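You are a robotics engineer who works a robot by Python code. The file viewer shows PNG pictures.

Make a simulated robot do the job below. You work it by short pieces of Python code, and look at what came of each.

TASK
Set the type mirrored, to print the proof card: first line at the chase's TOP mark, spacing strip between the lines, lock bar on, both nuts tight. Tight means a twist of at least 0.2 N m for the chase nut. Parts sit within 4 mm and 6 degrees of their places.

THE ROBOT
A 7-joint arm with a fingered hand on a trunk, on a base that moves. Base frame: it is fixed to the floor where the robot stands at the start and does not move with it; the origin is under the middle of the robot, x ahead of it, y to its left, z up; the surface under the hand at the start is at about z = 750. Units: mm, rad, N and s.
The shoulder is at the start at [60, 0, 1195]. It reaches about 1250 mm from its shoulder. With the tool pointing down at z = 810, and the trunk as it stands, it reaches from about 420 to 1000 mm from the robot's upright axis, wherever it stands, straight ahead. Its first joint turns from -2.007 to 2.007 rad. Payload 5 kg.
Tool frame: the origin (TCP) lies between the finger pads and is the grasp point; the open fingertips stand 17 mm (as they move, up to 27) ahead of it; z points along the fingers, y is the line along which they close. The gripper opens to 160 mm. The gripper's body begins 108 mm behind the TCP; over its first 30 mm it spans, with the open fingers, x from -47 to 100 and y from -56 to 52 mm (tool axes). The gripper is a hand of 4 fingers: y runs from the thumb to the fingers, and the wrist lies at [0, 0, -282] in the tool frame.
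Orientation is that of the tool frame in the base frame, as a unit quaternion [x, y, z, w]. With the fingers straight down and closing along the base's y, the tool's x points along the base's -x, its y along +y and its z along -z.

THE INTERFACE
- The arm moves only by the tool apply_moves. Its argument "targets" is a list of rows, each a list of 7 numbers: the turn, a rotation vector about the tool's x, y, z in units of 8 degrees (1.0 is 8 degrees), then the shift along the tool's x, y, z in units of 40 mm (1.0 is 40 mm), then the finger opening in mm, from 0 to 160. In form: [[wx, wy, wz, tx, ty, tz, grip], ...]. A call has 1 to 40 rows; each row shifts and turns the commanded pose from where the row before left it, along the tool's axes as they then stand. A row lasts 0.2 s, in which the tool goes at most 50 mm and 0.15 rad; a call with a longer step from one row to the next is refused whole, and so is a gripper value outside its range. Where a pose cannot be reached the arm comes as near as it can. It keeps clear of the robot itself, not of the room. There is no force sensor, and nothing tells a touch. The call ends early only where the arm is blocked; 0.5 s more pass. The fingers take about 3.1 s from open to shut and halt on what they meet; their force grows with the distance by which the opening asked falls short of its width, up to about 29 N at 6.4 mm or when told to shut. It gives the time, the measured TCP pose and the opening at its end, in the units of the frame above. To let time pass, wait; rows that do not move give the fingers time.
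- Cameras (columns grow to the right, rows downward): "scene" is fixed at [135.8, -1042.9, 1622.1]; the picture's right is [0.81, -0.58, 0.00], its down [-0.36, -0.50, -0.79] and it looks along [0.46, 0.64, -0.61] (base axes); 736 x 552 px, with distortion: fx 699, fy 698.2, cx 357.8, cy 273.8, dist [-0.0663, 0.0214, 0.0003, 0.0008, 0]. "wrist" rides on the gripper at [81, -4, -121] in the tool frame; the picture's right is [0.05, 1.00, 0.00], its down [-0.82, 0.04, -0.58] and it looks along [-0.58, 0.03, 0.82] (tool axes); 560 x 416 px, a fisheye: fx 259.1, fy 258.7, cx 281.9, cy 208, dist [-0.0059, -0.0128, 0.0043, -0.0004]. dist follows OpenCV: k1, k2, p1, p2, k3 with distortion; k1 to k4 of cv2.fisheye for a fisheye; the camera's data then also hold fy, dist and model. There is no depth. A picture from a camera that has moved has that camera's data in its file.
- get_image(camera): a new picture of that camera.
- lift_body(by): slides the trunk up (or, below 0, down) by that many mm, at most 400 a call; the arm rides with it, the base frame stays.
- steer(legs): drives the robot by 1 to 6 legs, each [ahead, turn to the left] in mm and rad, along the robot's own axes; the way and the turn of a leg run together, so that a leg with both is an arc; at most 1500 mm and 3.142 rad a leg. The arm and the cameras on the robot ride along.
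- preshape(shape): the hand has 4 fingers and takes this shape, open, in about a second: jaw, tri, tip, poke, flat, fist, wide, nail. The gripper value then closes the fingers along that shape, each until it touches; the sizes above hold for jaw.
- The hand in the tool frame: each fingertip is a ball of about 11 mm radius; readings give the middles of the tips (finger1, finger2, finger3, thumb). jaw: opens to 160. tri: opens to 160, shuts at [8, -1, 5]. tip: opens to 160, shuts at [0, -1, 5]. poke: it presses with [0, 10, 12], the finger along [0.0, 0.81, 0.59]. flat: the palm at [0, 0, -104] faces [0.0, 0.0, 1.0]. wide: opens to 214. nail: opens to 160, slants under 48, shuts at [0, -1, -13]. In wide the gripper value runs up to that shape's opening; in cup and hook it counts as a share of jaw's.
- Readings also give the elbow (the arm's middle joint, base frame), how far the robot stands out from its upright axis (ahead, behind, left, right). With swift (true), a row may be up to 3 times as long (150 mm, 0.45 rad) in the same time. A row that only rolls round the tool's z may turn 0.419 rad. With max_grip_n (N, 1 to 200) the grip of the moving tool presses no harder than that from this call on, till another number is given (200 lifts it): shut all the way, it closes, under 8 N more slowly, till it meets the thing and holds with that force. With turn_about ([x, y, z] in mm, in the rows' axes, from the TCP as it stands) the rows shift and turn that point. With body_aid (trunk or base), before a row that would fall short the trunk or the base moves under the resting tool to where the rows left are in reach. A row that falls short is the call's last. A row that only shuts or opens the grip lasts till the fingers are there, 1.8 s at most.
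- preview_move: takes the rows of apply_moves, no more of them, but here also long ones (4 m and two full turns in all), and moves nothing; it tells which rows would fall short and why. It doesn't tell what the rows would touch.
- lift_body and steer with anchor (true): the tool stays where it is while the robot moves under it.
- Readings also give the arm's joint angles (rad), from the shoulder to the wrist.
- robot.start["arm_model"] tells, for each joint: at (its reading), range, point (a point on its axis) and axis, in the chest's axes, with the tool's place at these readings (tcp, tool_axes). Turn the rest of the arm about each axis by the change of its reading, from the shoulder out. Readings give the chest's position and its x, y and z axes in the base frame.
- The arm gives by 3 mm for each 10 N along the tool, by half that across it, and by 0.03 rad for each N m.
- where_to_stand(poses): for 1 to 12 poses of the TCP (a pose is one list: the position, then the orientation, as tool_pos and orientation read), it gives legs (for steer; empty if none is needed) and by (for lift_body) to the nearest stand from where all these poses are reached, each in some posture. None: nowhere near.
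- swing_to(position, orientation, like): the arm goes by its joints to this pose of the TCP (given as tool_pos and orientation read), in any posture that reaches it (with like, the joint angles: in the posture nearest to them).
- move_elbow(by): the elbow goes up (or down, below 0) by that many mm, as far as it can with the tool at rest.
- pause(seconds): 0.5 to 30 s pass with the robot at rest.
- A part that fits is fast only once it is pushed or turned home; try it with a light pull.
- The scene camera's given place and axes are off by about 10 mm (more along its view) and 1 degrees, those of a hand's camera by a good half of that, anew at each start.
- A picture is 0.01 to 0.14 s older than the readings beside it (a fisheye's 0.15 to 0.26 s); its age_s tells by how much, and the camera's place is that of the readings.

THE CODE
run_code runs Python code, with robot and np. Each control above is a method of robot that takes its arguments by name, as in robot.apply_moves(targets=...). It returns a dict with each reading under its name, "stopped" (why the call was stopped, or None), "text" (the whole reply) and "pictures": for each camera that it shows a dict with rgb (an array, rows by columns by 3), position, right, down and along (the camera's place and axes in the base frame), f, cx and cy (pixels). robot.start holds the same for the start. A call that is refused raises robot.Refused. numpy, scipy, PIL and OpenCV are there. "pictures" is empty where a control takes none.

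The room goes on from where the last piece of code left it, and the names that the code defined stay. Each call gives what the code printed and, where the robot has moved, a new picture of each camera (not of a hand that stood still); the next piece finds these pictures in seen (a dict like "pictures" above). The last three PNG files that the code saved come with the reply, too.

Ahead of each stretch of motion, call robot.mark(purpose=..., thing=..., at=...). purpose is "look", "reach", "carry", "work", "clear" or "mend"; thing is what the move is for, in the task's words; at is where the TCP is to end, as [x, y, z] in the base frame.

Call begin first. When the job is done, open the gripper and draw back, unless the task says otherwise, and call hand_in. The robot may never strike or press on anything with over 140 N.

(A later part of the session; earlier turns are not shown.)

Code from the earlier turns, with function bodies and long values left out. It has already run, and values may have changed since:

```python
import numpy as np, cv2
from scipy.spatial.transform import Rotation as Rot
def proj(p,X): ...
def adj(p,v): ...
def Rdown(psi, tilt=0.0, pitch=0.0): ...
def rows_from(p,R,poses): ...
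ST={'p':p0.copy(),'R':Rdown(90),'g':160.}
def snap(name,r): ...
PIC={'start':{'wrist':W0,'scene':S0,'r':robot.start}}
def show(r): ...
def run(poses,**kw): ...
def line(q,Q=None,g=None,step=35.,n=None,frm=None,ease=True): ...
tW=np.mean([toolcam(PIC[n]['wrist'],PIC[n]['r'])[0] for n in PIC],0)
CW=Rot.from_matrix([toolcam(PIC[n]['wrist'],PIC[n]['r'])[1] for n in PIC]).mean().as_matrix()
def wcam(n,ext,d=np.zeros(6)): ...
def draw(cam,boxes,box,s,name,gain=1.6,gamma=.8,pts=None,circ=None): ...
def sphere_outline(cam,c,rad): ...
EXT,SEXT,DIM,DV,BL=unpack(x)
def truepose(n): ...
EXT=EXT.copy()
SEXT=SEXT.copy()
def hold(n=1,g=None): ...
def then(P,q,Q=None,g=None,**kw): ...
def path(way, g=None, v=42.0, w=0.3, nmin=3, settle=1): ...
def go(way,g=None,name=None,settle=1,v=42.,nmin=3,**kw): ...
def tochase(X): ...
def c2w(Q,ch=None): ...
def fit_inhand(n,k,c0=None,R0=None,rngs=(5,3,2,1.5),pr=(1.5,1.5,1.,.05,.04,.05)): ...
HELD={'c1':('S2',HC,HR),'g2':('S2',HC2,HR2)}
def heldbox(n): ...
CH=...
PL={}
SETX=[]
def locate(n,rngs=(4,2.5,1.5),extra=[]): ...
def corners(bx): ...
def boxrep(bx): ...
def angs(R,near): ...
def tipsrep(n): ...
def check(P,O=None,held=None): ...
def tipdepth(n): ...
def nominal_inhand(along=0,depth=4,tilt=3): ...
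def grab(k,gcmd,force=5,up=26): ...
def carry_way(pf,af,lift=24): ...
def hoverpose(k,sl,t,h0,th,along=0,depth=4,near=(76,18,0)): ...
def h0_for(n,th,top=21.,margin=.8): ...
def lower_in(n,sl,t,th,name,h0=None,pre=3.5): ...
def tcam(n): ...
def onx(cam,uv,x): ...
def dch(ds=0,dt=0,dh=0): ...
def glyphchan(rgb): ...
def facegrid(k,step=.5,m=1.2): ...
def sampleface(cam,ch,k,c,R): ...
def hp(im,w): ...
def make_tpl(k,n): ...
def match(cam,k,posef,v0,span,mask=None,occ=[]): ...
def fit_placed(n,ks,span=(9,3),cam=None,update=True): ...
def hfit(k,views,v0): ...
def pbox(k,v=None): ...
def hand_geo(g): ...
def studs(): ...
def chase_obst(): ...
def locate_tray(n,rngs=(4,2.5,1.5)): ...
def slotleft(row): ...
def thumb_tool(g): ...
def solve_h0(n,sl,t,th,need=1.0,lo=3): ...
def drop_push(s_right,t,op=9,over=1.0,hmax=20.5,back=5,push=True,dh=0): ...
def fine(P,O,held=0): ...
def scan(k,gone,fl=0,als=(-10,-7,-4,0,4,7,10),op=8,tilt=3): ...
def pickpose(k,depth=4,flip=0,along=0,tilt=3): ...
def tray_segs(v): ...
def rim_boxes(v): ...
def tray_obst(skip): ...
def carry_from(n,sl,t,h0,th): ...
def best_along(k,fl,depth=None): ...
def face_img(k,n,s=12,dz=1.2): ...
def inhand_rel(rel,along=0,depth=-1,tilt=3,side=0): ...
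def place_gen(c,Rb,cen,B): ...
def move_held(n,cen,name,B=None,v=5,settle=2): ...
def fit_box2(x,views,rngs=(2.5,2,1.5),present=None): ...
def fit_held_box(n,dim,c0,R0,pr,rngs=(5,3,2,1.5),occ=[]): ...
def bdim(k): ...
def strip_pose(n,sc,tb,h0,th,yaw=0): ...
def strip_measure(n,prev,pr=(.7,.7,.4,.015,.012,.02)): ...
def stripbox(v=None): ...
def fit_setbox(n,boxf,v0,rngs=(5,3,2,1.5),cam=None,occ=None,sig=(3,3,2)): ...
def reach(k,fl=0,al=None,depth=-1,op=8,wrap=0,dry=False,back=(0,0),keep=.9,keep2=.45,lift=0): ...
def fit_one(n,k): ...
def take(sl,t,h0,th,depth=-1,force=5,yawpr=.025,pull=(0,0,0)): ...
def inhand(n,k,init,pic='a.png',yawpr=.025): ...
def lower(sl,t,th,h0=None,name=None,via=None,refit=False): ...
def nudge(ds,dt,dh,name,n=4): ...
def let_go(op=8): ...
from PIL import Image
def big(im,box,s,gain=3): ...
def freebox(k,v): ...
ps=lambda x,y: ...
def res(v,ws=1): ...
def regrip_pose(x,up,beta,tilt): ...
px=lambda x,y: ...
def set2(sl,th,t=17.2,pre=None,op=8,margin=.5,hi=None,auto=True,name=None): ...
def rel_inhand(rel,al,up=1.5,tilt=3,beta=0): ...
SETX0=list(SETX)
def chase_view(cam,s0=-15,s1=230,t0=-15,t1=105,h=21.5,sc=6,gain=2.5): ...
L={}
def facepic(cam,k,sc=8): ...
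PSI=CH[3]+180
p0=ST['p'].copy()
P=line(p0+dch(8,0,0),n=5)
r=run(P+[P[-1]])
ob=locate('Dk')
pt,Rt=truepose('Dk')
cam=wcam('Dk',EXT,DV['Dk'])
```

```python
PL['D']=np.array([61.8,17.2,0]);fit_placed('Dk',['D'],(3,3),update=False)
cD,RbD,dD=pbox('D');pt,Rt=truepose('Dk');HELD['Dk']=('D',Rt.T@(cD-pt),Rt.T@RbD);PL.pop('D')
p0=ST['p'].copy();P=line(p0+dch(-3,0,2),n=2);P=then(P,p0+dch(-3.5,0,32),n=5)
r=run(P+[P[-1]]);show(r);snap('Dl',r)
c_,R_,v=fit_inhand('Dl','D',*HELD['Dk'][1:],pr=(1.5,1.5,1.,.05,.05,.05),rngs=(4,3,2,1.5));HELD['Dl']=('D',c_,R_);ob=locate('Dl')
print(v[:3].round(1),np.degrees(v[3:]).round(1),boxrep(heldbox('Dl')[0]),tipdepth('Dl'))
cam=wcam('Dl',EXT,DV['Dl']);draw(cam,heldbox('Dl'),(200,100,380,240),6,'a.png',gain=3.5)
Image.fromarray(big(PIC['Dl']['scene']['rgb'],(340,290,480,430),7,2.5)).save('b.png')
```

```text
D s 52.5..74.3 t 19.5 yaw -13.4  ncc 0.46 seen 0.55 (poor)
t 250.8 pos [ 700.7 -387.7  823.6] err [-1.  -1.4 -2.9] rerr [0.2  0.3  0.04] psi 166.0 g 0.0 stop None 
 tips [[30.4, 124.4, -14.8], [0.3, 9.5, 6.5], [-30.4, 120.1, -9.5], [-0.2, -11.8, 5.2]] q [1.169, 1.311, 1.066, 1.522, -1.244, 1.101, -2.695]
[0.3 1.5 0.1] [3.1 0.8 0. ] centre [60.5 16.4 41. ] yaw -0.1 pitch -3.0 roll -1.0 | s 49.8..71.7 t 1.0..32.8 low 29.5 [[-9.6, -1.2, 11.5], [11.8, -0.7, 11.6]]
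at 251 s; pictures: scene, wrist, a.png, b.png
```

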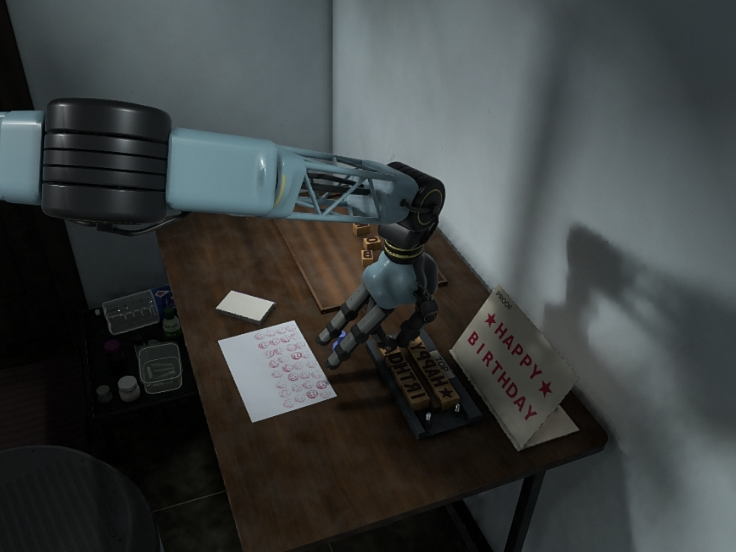

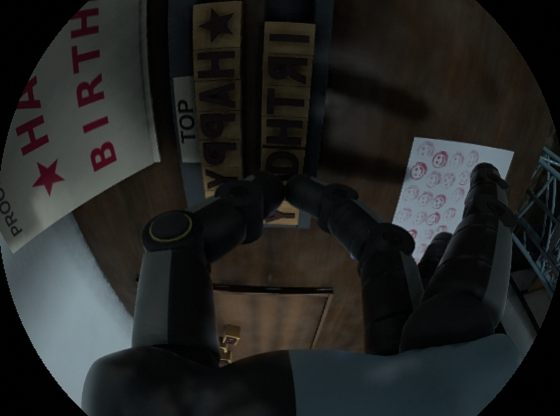

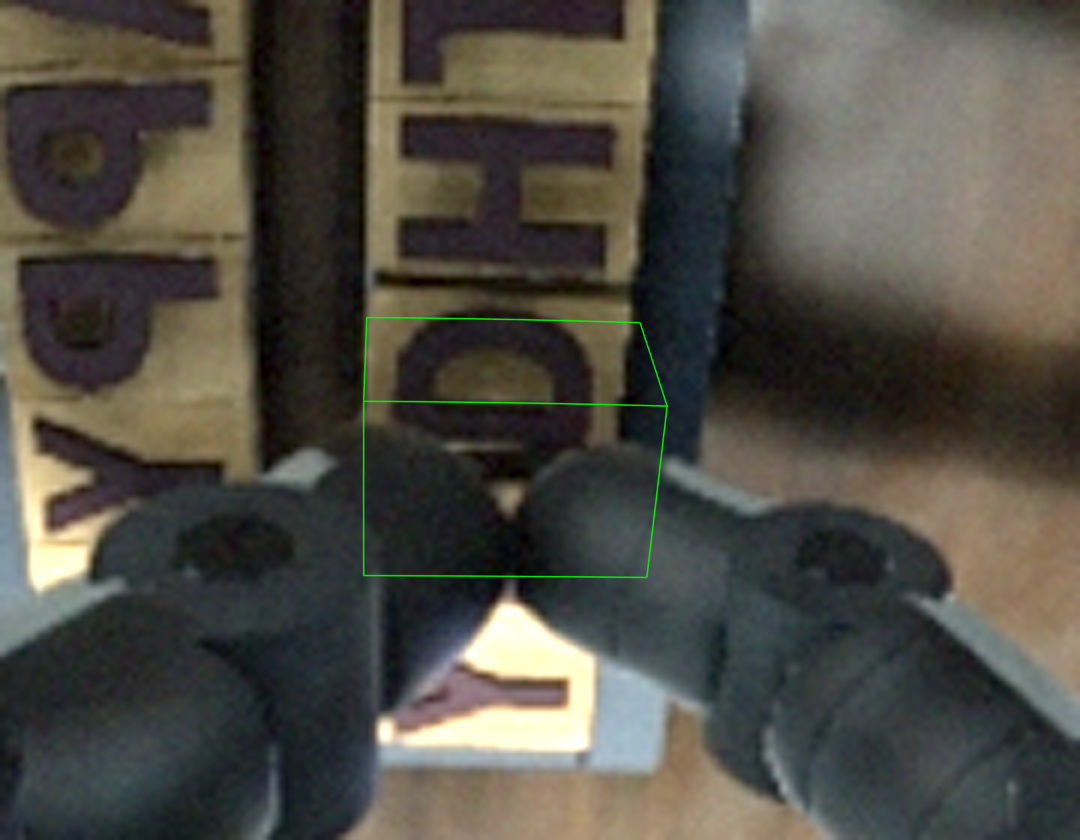

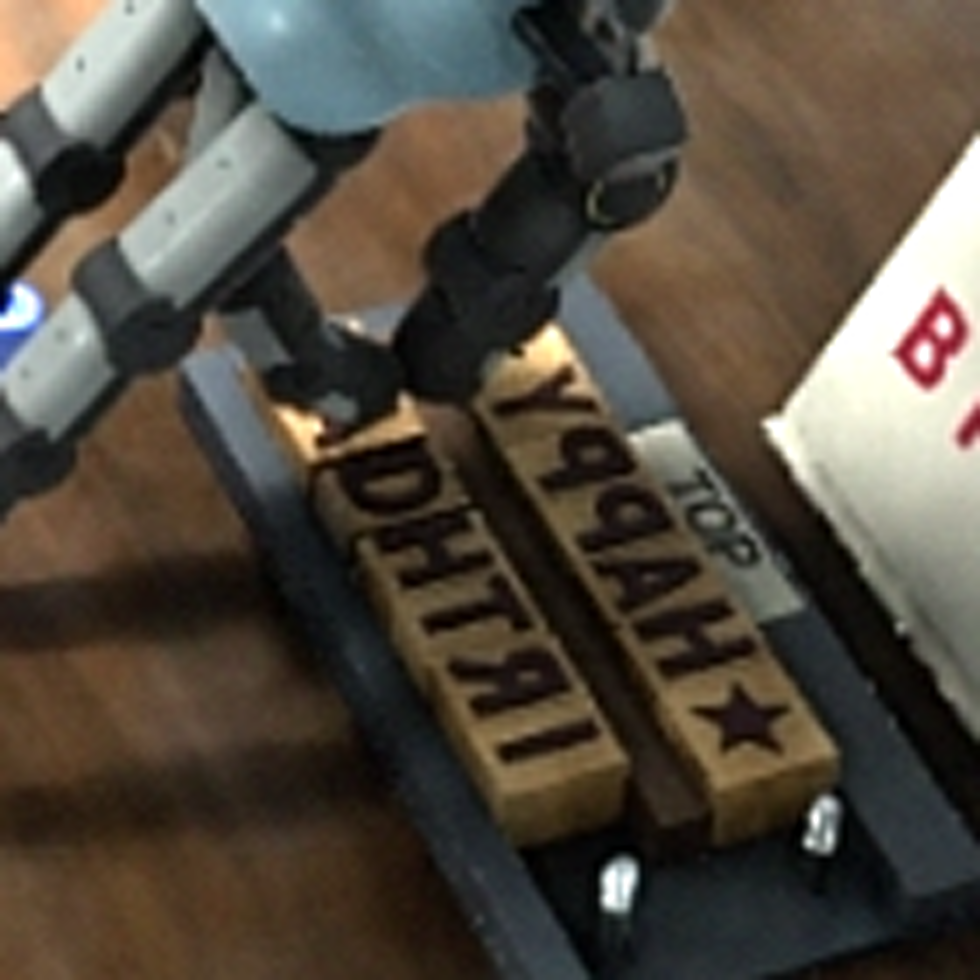

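```python
HELD.pop('Dl');HELD.pop('Dk');PL['D']=np.array([59.5,17.2,0]);locate('Dl');fit_placed('Dl',['I','R','T','H2','D','A2'],(4,3))
def tipview(n,sc=14,w=34,h=28,dz=(0,),gain=3.5):
    cam=adj(PIC[n]['scene'],SEXT);pt,Rt=truepose(n);tp=PIC[n]['r']['fingertips'];uv=proj(cam,(pt+Rt@[0,-1,0])[None])[0].round().astype(int)
    return draw(cam,[],(uv[0]-w//2-4,uv[1]-h//2-4,uv[0]+w//2+4,uv[1]+h//2+4),sc,None,gain=gain,circ=[sphere_outline(cam,pt+Rt@np.array(tp[i])-[0,0,z],a) for i,a in((1,10),(3,13)) for z in dz])
Image.fromarray(np.vstack([np.hstack([tipview(n) for n in ns]) for ns in (('Dl','Dh'),('Dj','H2g'))])).save('a.png')
Image.fromarray(np.vstack([np.hstack([tipview(n,dz=()) for n in ns]) for ns in (('Dl','Dh'),('Dj','H2g'))])).save('b.png')
print(EXT,SEXT)
```

```text
I s 140.0..161.8 t 16.1 yaw 0.2  ncc 0.96 seen 1.00
  R s 117.3..139.2 t 16.6 yaw -0.9  ncc 0.77 seen 1.00
  T s 95.4..117.2 t 16.9 yaw 0.2  ncc 0.93 seen 1.00
  H2 s 73.4..95.3 t 16.8 yaw -1.4  ncc 0.83 seen 1.00
  D s 49.3..71.1 t 17.4 yaw 1.8  ncc 0.84 seen 0.83
  A2 s 17.9..39.7 t 13.0 yaw -4.0  ncc 0.04 seen 0.01 (poor)
[ 2.7349415  -1.75650075 -7.43418662  0.00046432 -0.0063784   0.00794587] [  3.69638215 -12.52955608   9.06408337  -0.00641281  -0.01744585   0.00802017]
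at 251 s; pictures: a.png, b.png
```

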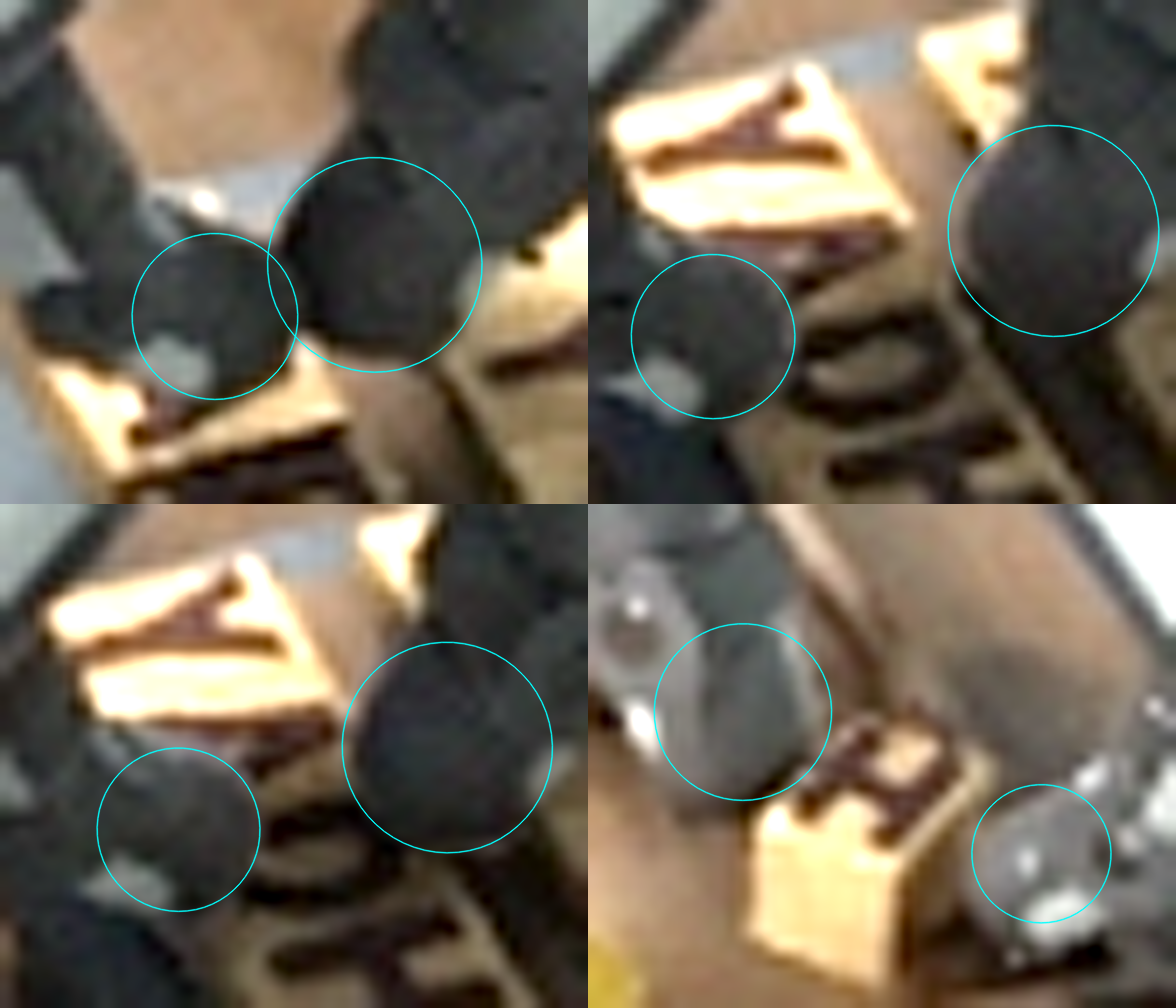

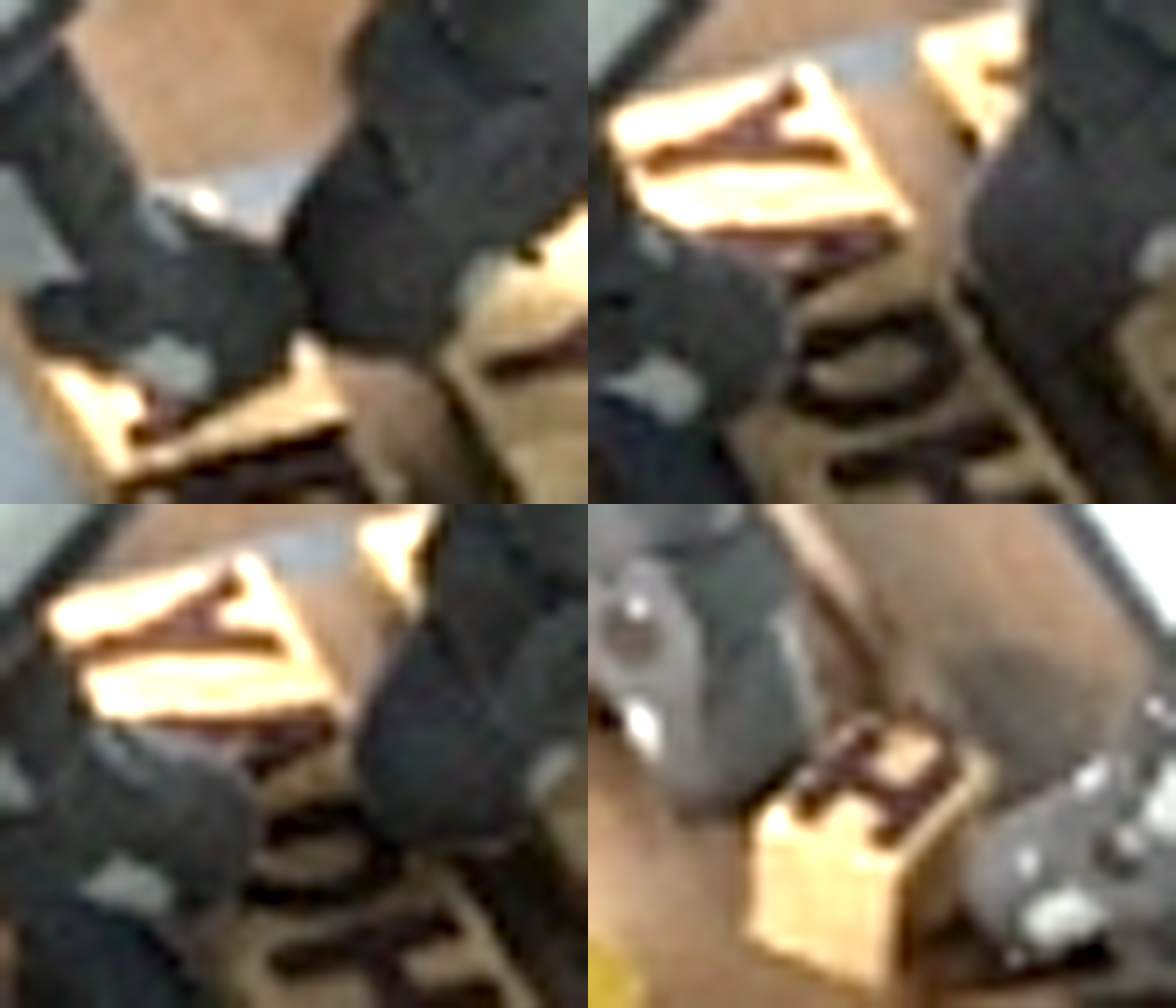

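```python
def toolcam(pic):
    C=Rot.from_rotvec(EXT[3:]).as_matrix()@CW;q=dict(pic);q['position']=tW+EXT[:3];q['right'],q['down'],q['along']=C.T;return q
def yzview(pic,x=0,sc=7,gain=2.5,tips=None):
    cam=toolcam(pic);Y,Z=np.meshgrid(np.arange(-90,90,1/sc),np.arange(-55,30,1/sc));uv=proj(cam,np.stack([0*Y+x,Y,Z],-1)).astype(np.float32)
    im=cv2.remap(cam['rgb'].astype(np.float32),uv[...,0],uv[...,1],cv2.INTER_CUBIC);im=np.ascontiguousarray((255*np.clip(im*gain/255,0,1)**.8).astype(np.uint8))
    for t in tips or []: cv2.circle(im,(int((t[1]+90)*sc),int((t[2]+55)*sc)),4,(255,0,0),-1)
    return im
Image.fromarray(np.vstack([yzview(L['h1'][1]['wrist'],tips=L['h1'][0]['fingertips'][1::2]),yzview(L['g0'][1]['wrist'],tips=L['g0'][0]['fingertips'][1::2])])).save('a.png')
Image.fromarray(np.vstack([yzview(PIC[n]['wrist'],gain=4,tips=PIC[n]['r']['fingertips'][1::2]) for n in ('Dk','Dl')])).save('b.png')
```

```text
at 251 s; pictures: a.png, b.png
```

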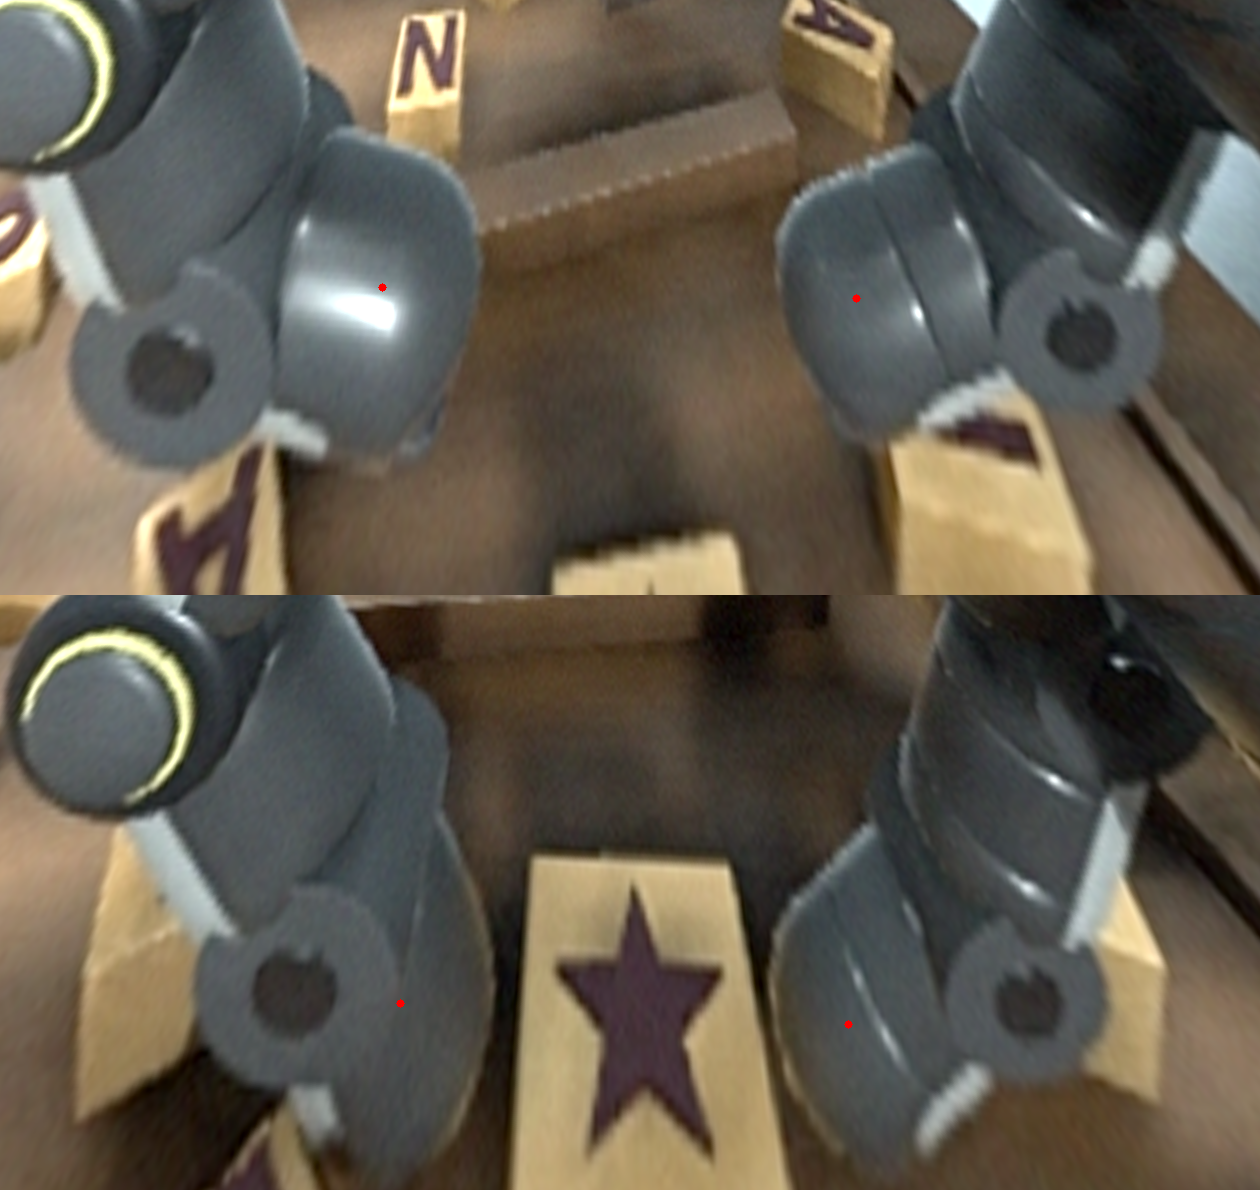

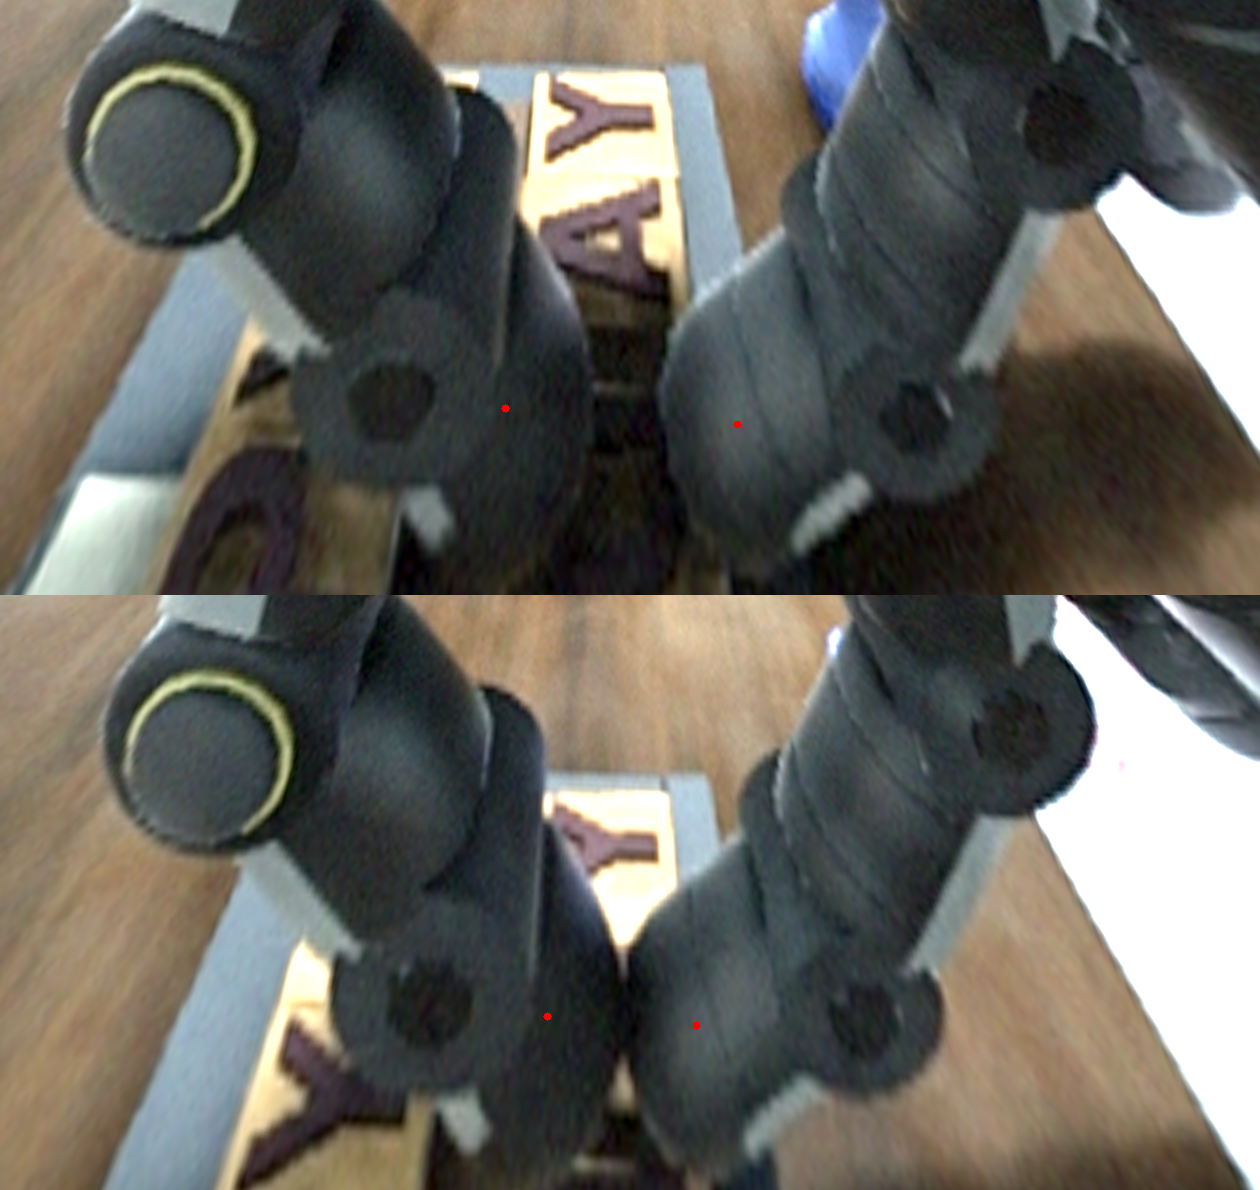

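```python
def tipview(n,sc=9,w=50,h=34,dd=(0,),gain=2.5,arms=(1,3)):
    cam=adj(PIC[n]['scene'],SEXT);pt,Rt=truepose(n);tp=PIC[n]['r']['fingertips'];uv=proj(cam,(pt+Rt@[0,-1,0])[None])[0].round().astype(int)
    los=-(tW+EXT[:3]);los=los/np.linalg.norm(los)
    im=draw(cam,[],(uv[0]-w//2,uv[1]-h//2,uv[0]+w//2,uv[1]+h//2),sc,None,gain=gain,circ=[sphere_outline(cam,pt+Rt@(np.array(tp[i])+los*z),a) for i,a in((1,10),(3,13)) for z in dd])
    cv2.putText(im,n,(5,20),0,.7,(255,255,0),2);return im
G=(('H2g','Ig','Y2g'),('Rm','Rp','Iq'),('Tg','Rg','A2g'),('Dg','P2g','H1g'))
Image.fromarray(np.vstack([np.hstack([tipview(n) for n in ns]) for ns in G])).save('a.png')
print({n:DV[n][:3].round(1).tolist() for ns in G for n in ns})
```

```text
{'H2g': [-0.4, 0.3, 2.4], 'Ig': [-1.0, -1.7, -0.1], 'Y2g': [-0.4, -0.6, -0.5], 'Rm': [0.2, -0.1, 0.4], 'Rp': [0.8, -1.3, -0.3], 'Iq': [-0.1, -1.8, 0.3], 'Tg': [-0.5, -0.9, -1.6], 'Rg': [-0.3, -0.4, -1.0], 'A2g': [-0.1, 0.5, 0.6], 'Dg': [0.6, 0.3, 1.0], 'P2g': [1.0, -0.3, 0.5], 'H1g': [-0.9, -1.6, -0.4]}
at 251 s; pictures: a.png
```

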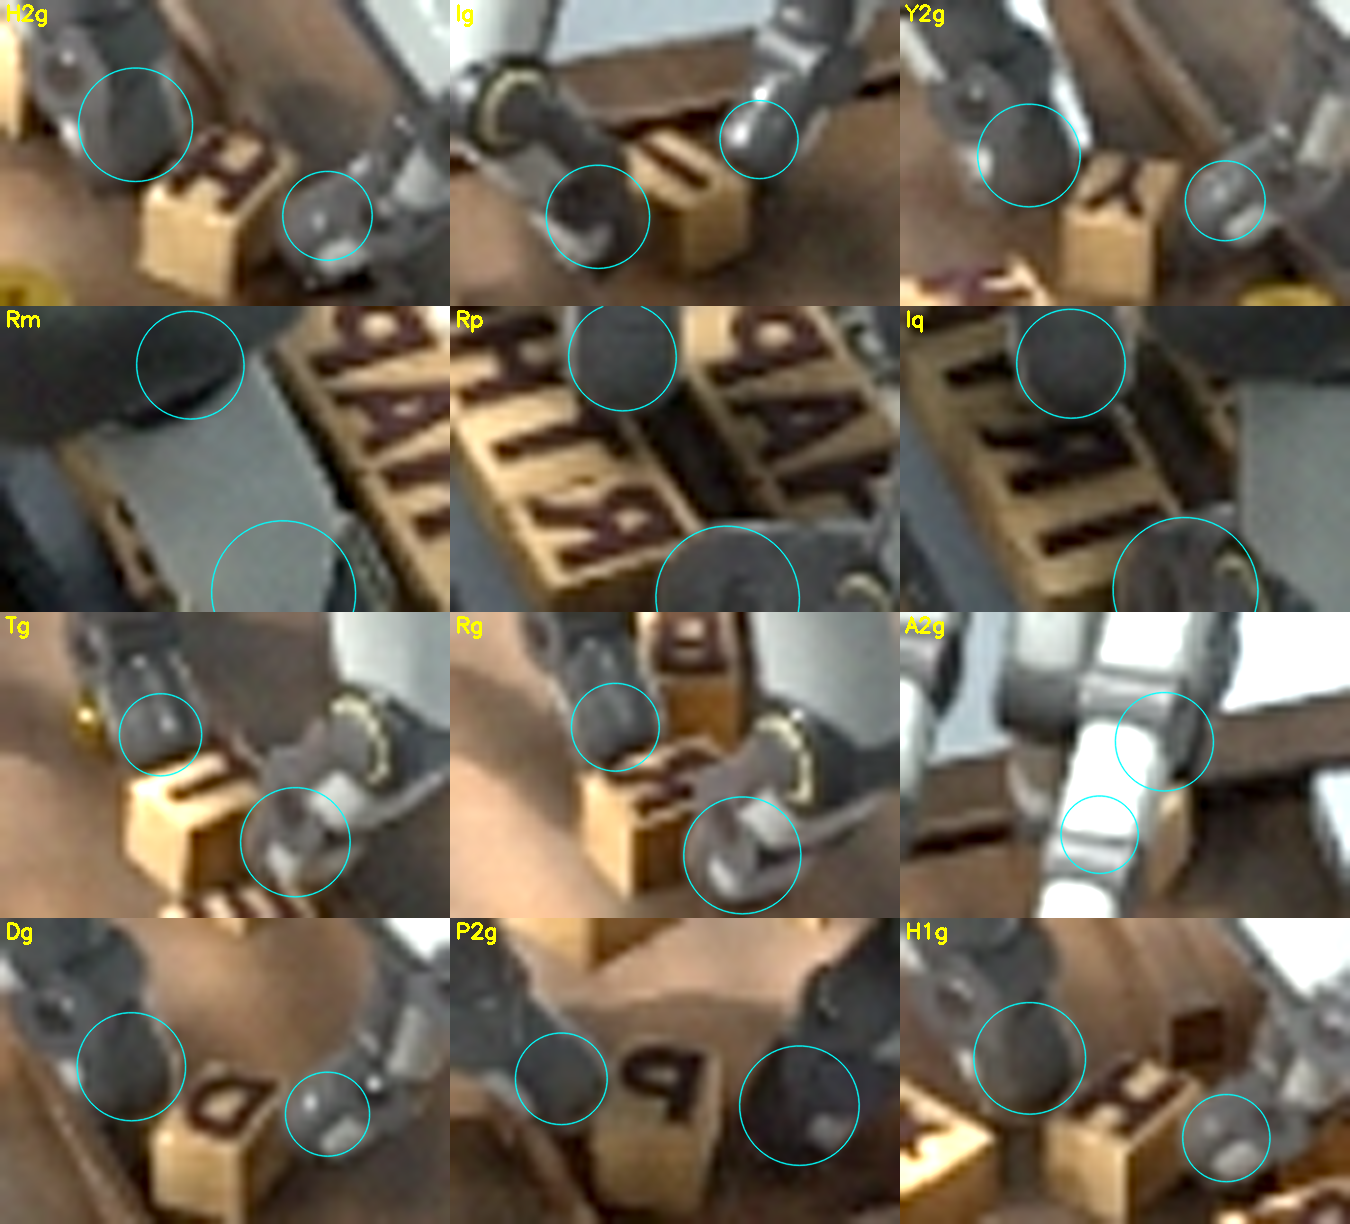

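```python
print(corners(SETX0[0]).round(1))
ims=[]
for n in ('Ig','Dl'):
    cam=adj(PIC[n]['scene'],SEXT);uv=proj(cam,c2w([175,40,10])[None])[0].astype(int)
    ims.append(draw(cam,[SETX0[0],pbox('S1')],(uv[0]-24,uv[1]-22,uv[0]+24,uv[1]+22),14,None,gain=3.5))
Image.fromarray(np.hstack(ims)).save('a.png')
ims=[draw(wcam(n,EXT,DV[n]),[SETX0[0],pbox('S2'),pbox('Y2')],(215,205,315,265),7,None,gain=2.5) for n in('Dh','Dk')]
Image.fromarray(np.hstack(ims)).save('b.png')
draw(wcam('Dl',EXT,DV['Dl']),[SETX0[0],pbox('S1')],(180,0,340,80),8,'c.png',gain=4)
```

```text
[[179.   34.7   0.5]
 [  1.4  34.6   0.5]
 [179.   48.4   0.5]
 [  1.4  48.2   0.5]
 [179.   34.7  15.5]
 [  1.4  34.6  15.5]
 [179.   48.4  15.5]
 [  1.4  48.2  15.5]]
at 251 s; pictures: a.png, b.png, c.png
```

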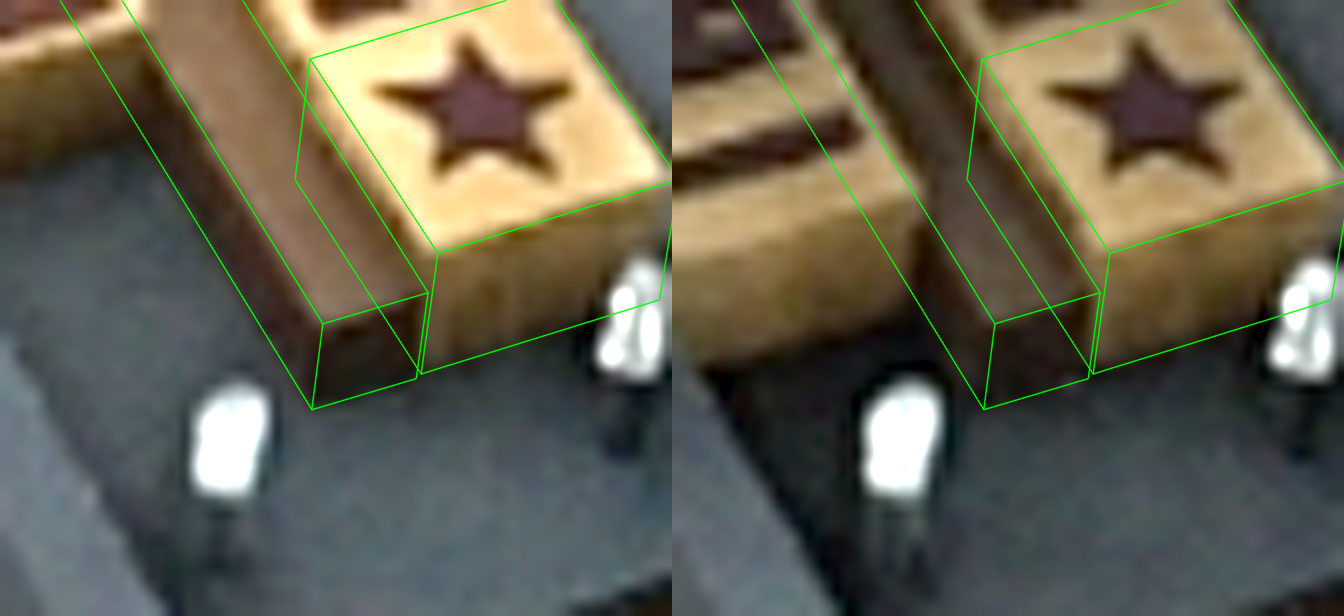

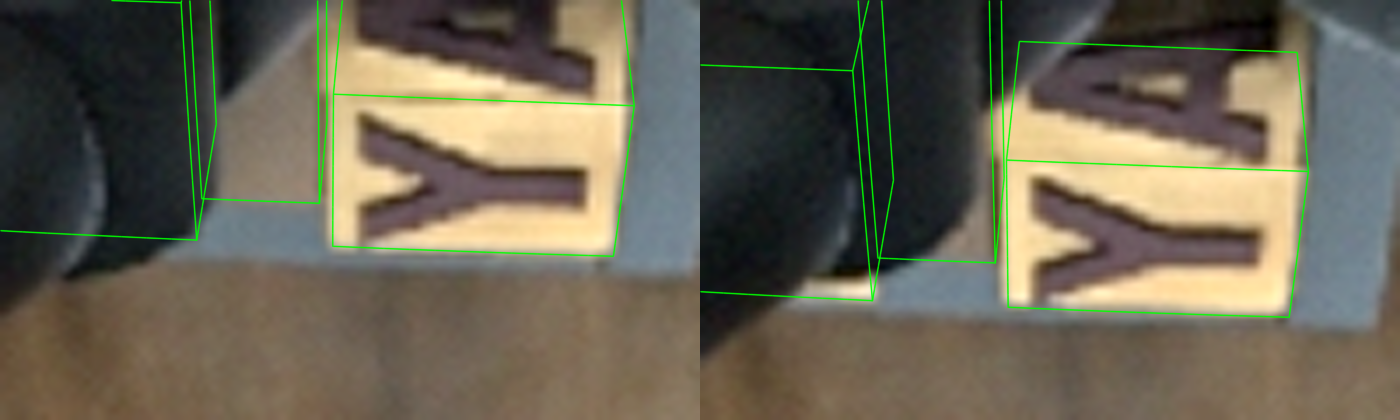

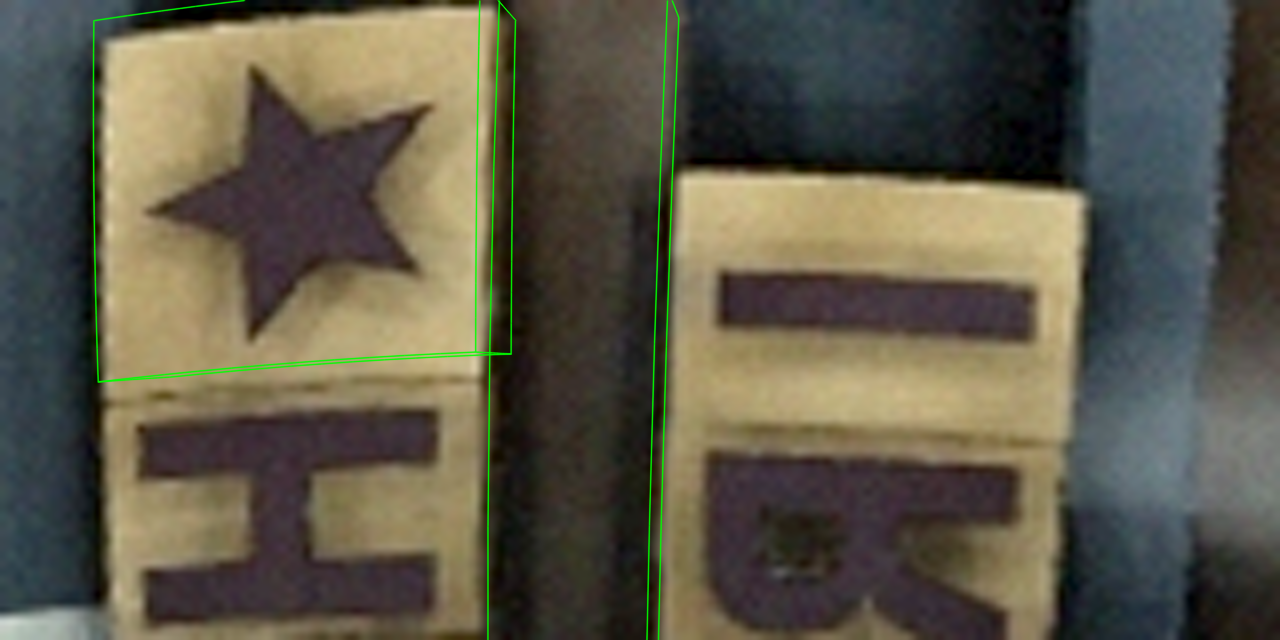

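```python
SETX[0]=(SETX0[0][0]+[0,0,.25],SETX0[0][1],SETX0[0][2]+[0,0,.5])
PS2=CH[3];pE=c2w([59.8,13.7,33.4]);RE=Rdown(PS2,8)
way=[(c2w([60,14.5,70]),110,2),(c2w([60,13.5,66]),20,7),(pE+[0,0,22],PS2,8),(pE+[0,0,9.5],PS2,8)]
P=path(way,33,settle=2);print(len(P),check(P),check([(pE,RE,33)]),fine(P,chase_obst()),fine([(pE,RE,33)],chase_obst()))
pv=robot.preview_move(targets=rows_from(ST['p'],ST['R'],P))['text'];print(pv)
if pv.startswith('every'):
    robot.mark(purpose='mend',thing='D type block',at=pE.tolist())
    r=run(P);ST['ang']=ST['ang_next'];show(r);snap('Dm',r);ob=locate('Dm');pt,Rt=truepose('Dm')
    print(DV['Dm'].round(3),'tcp',tochase(pt).round(1),angs(Rt,ST['ang']).round(1),tipsrep('Dm'))
    fit_placed('Dm',['H2','D','A2','Y2'],(3,3),update=False)
    cam=wcam('Dm',EXT,DV['Dm']);draw(cam,[pbox(k) for k in('D','H2','A2','P2','Y1')],(170,90,410,260),5,'a.png',gain=3,pts=ob[2],circ=[sphere_outline(cam,pt+Rt@np.array(r['fingertips'][i]),a) for i,a in((1,10),(3,13))])
    Image.fromarray(tipview('Dm',12,70,50,gain=3.5)).save('b.png')
```

```text
29 {'card': 22, 'stamp': 33, 'wall': 152} {'card': 17, 'stamp': 48, 'wall': 155} {'F:Y1': 6.2, 'F:P2': 6.2, 'T:D': 7.4, 'T:bot': 7.9} {'F:x0': 0.3, 'T:bot': 0.8, 'F:D': 1.4, 'F:Y1': 1.6}
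every row is in reach
fingertips at the last pose, as now bent (base frame): [[825.0, -389.0, 827.0], [710.0, -392.0, 791.0], [807.0, -447.0, 823.0], [689.0, -387.0, 790.0]]
t 256.7 pos [ 699.  -388.9  796.2] err [-2.2 -0.5 -1.9] rerr [0.16 0.14 0.06] psi -13.8 g 32.7 stop None 
 tips [[30.4, 119.4, -9.1], [-0.1, 27.1, 6.1], [-30.0, 124.3, -14.9], [0.1, -28.8, 4.1]] q [0.935, 1.047, 0.538, 1.63, -0.831, 0.557, 0.288]
[-0.491 -0.9   -1.481  0.001  0.002  0.   ] tcp [59.4 14.1 41.8] [-13.6   7.7  -0.1] [[28.6, 131.1, 66.9], [59.4, 41.8, 39.4], [89.0, 135.4, 73.2], [59.4, -13.9, 33.9]]
  H2 s 74.0..95.8 t 17.0 yaw -0.5  ncc 0.78 seen 1.00
  D s 49.8..71.7 t 17.6 yaw 1.3  ncc 0.77 seen 1.00
  A2 s 22.7..44.6 t 17.4 yaw -0.2  ncc 0.75 seen 1.00
  Y2 s 0.4..22.2 t 16.7 yaw -0.0  ncc 0.90 seen 1.00
at 257 s; pictures: scene, wrist, a.png, b.png
```

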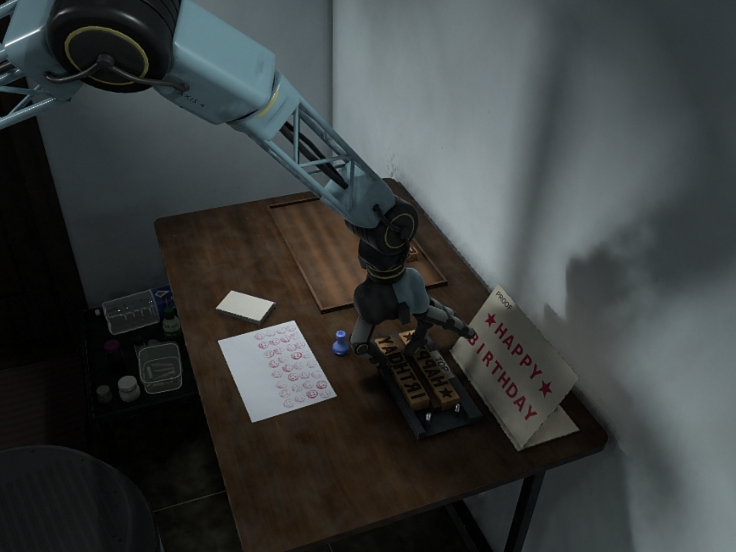

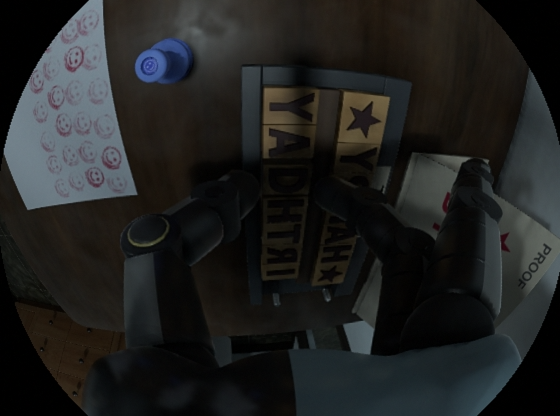

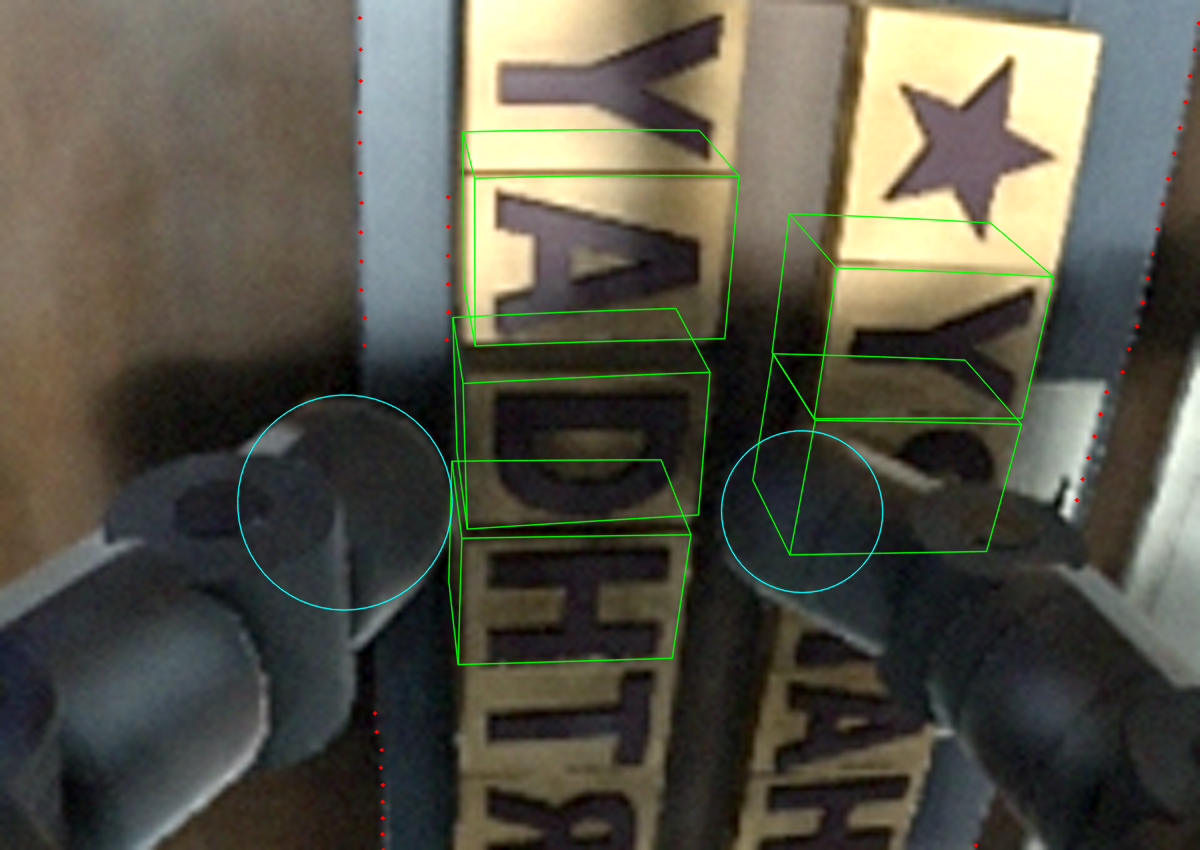

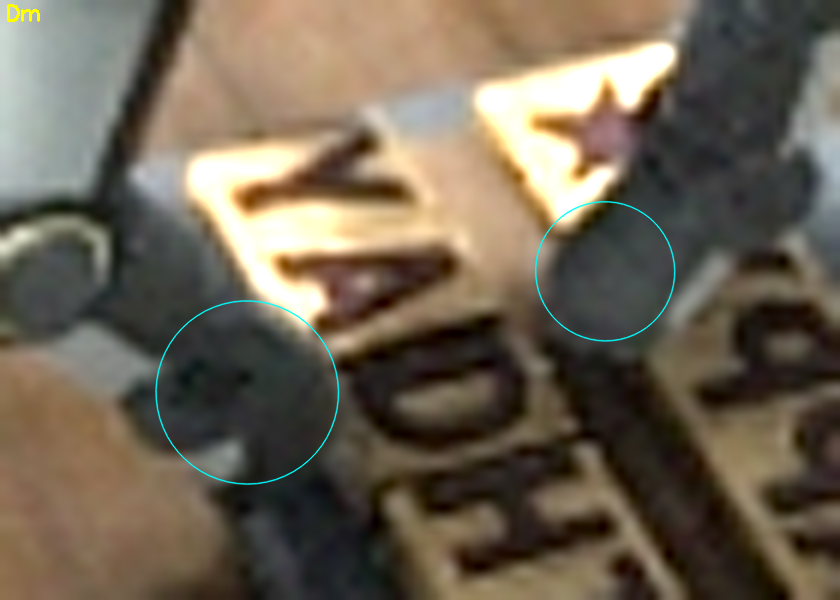

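```python
r=go([(ST['p']+dch(.8,-.9,-8.7),PS2-.2,8.2)],33,name='Dn',v=5,settle=1);ob=locate('Dn');pt,Rt=truepose('Dn')
print(DV['Dn'].round(3),'tcp',tochase(pt).round(1),tipsrep('Dn')[1::2])
Image.fromarray(tipview('Dn',12,70,50,gain=3.5)).save('b.png')
r=run(hold(1,20),max_grip_n=6);show(r);snap('Do',r);ob=locate('Do');pt,Rt=truepose('Do')
print(DV['Do'].round(3),'tcp',tochase(pt).round(1),tipsrep('Do')[1::2]);fit_placed('Do',['D'],(3,3))
cam=wcam('Do',EXT,DV['Do']);draw(cam,[pbox(k) for k in('D',)],(190,120,390,250),6,'a.png',gain=3.5,pts=ob[2],circ=[sphere_outline(cam,pt+Rt@np.array(r['fingertips'][i]),a) for i,a in((1,10),(3,13))])
```

```text
t 258.4 pos [ 698.1 -389.8  788.6] err [-2.  -0.9 -0.8] rerr [-0.04  0.12 -0.01] psi -14.0 g 31.9 stop None 
 tips [[30.4, 119.4, -9.1], [0.4, 25.5, 6.2], [-30.0, 124.3, -14.9], [0.1, -28.8, 4.1]] q [0.929, 1.052, 0.525, 1.632, -0.836, 0.538, 0.297]
[-0.711  0.105 -1.323  0.001  0.002  0.002] tcp [61.2 13.1 34.2] [[60.8, 39.2, 31.6], [61.2, -14.9, 26.2]]
t 259.5 pos [ 700.2 -390.3  788.1] err [ 0.1 -1.4 -1.3] rerr [ 0.05  0.19 -0.  ] psi -14.0 g 27.4 stop None 
 tips [[29.9, 113.7, -6.0], [-0.1, 24.0, 5.9], [-30.3, 113.6, -6.7], [-0.2, -25.2, 4.4]] q [0.929, 1.054, 0.524, 1.63, -0.836, 0.538, 0.295]
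[-0.335  0.089  0.012 -0.     0.001  0.002] tcp [61.1 13.5 33.6] [[61.2, 38.1, 31.1], [61.3, -10.8, 25.7]]
  D s 49.1..71.0 t 16.9 yaw 2.4  ncc 0.45 seen 1.00 (poor)
at 259 s; pictures: scene, wrist, b.png, a.png
```

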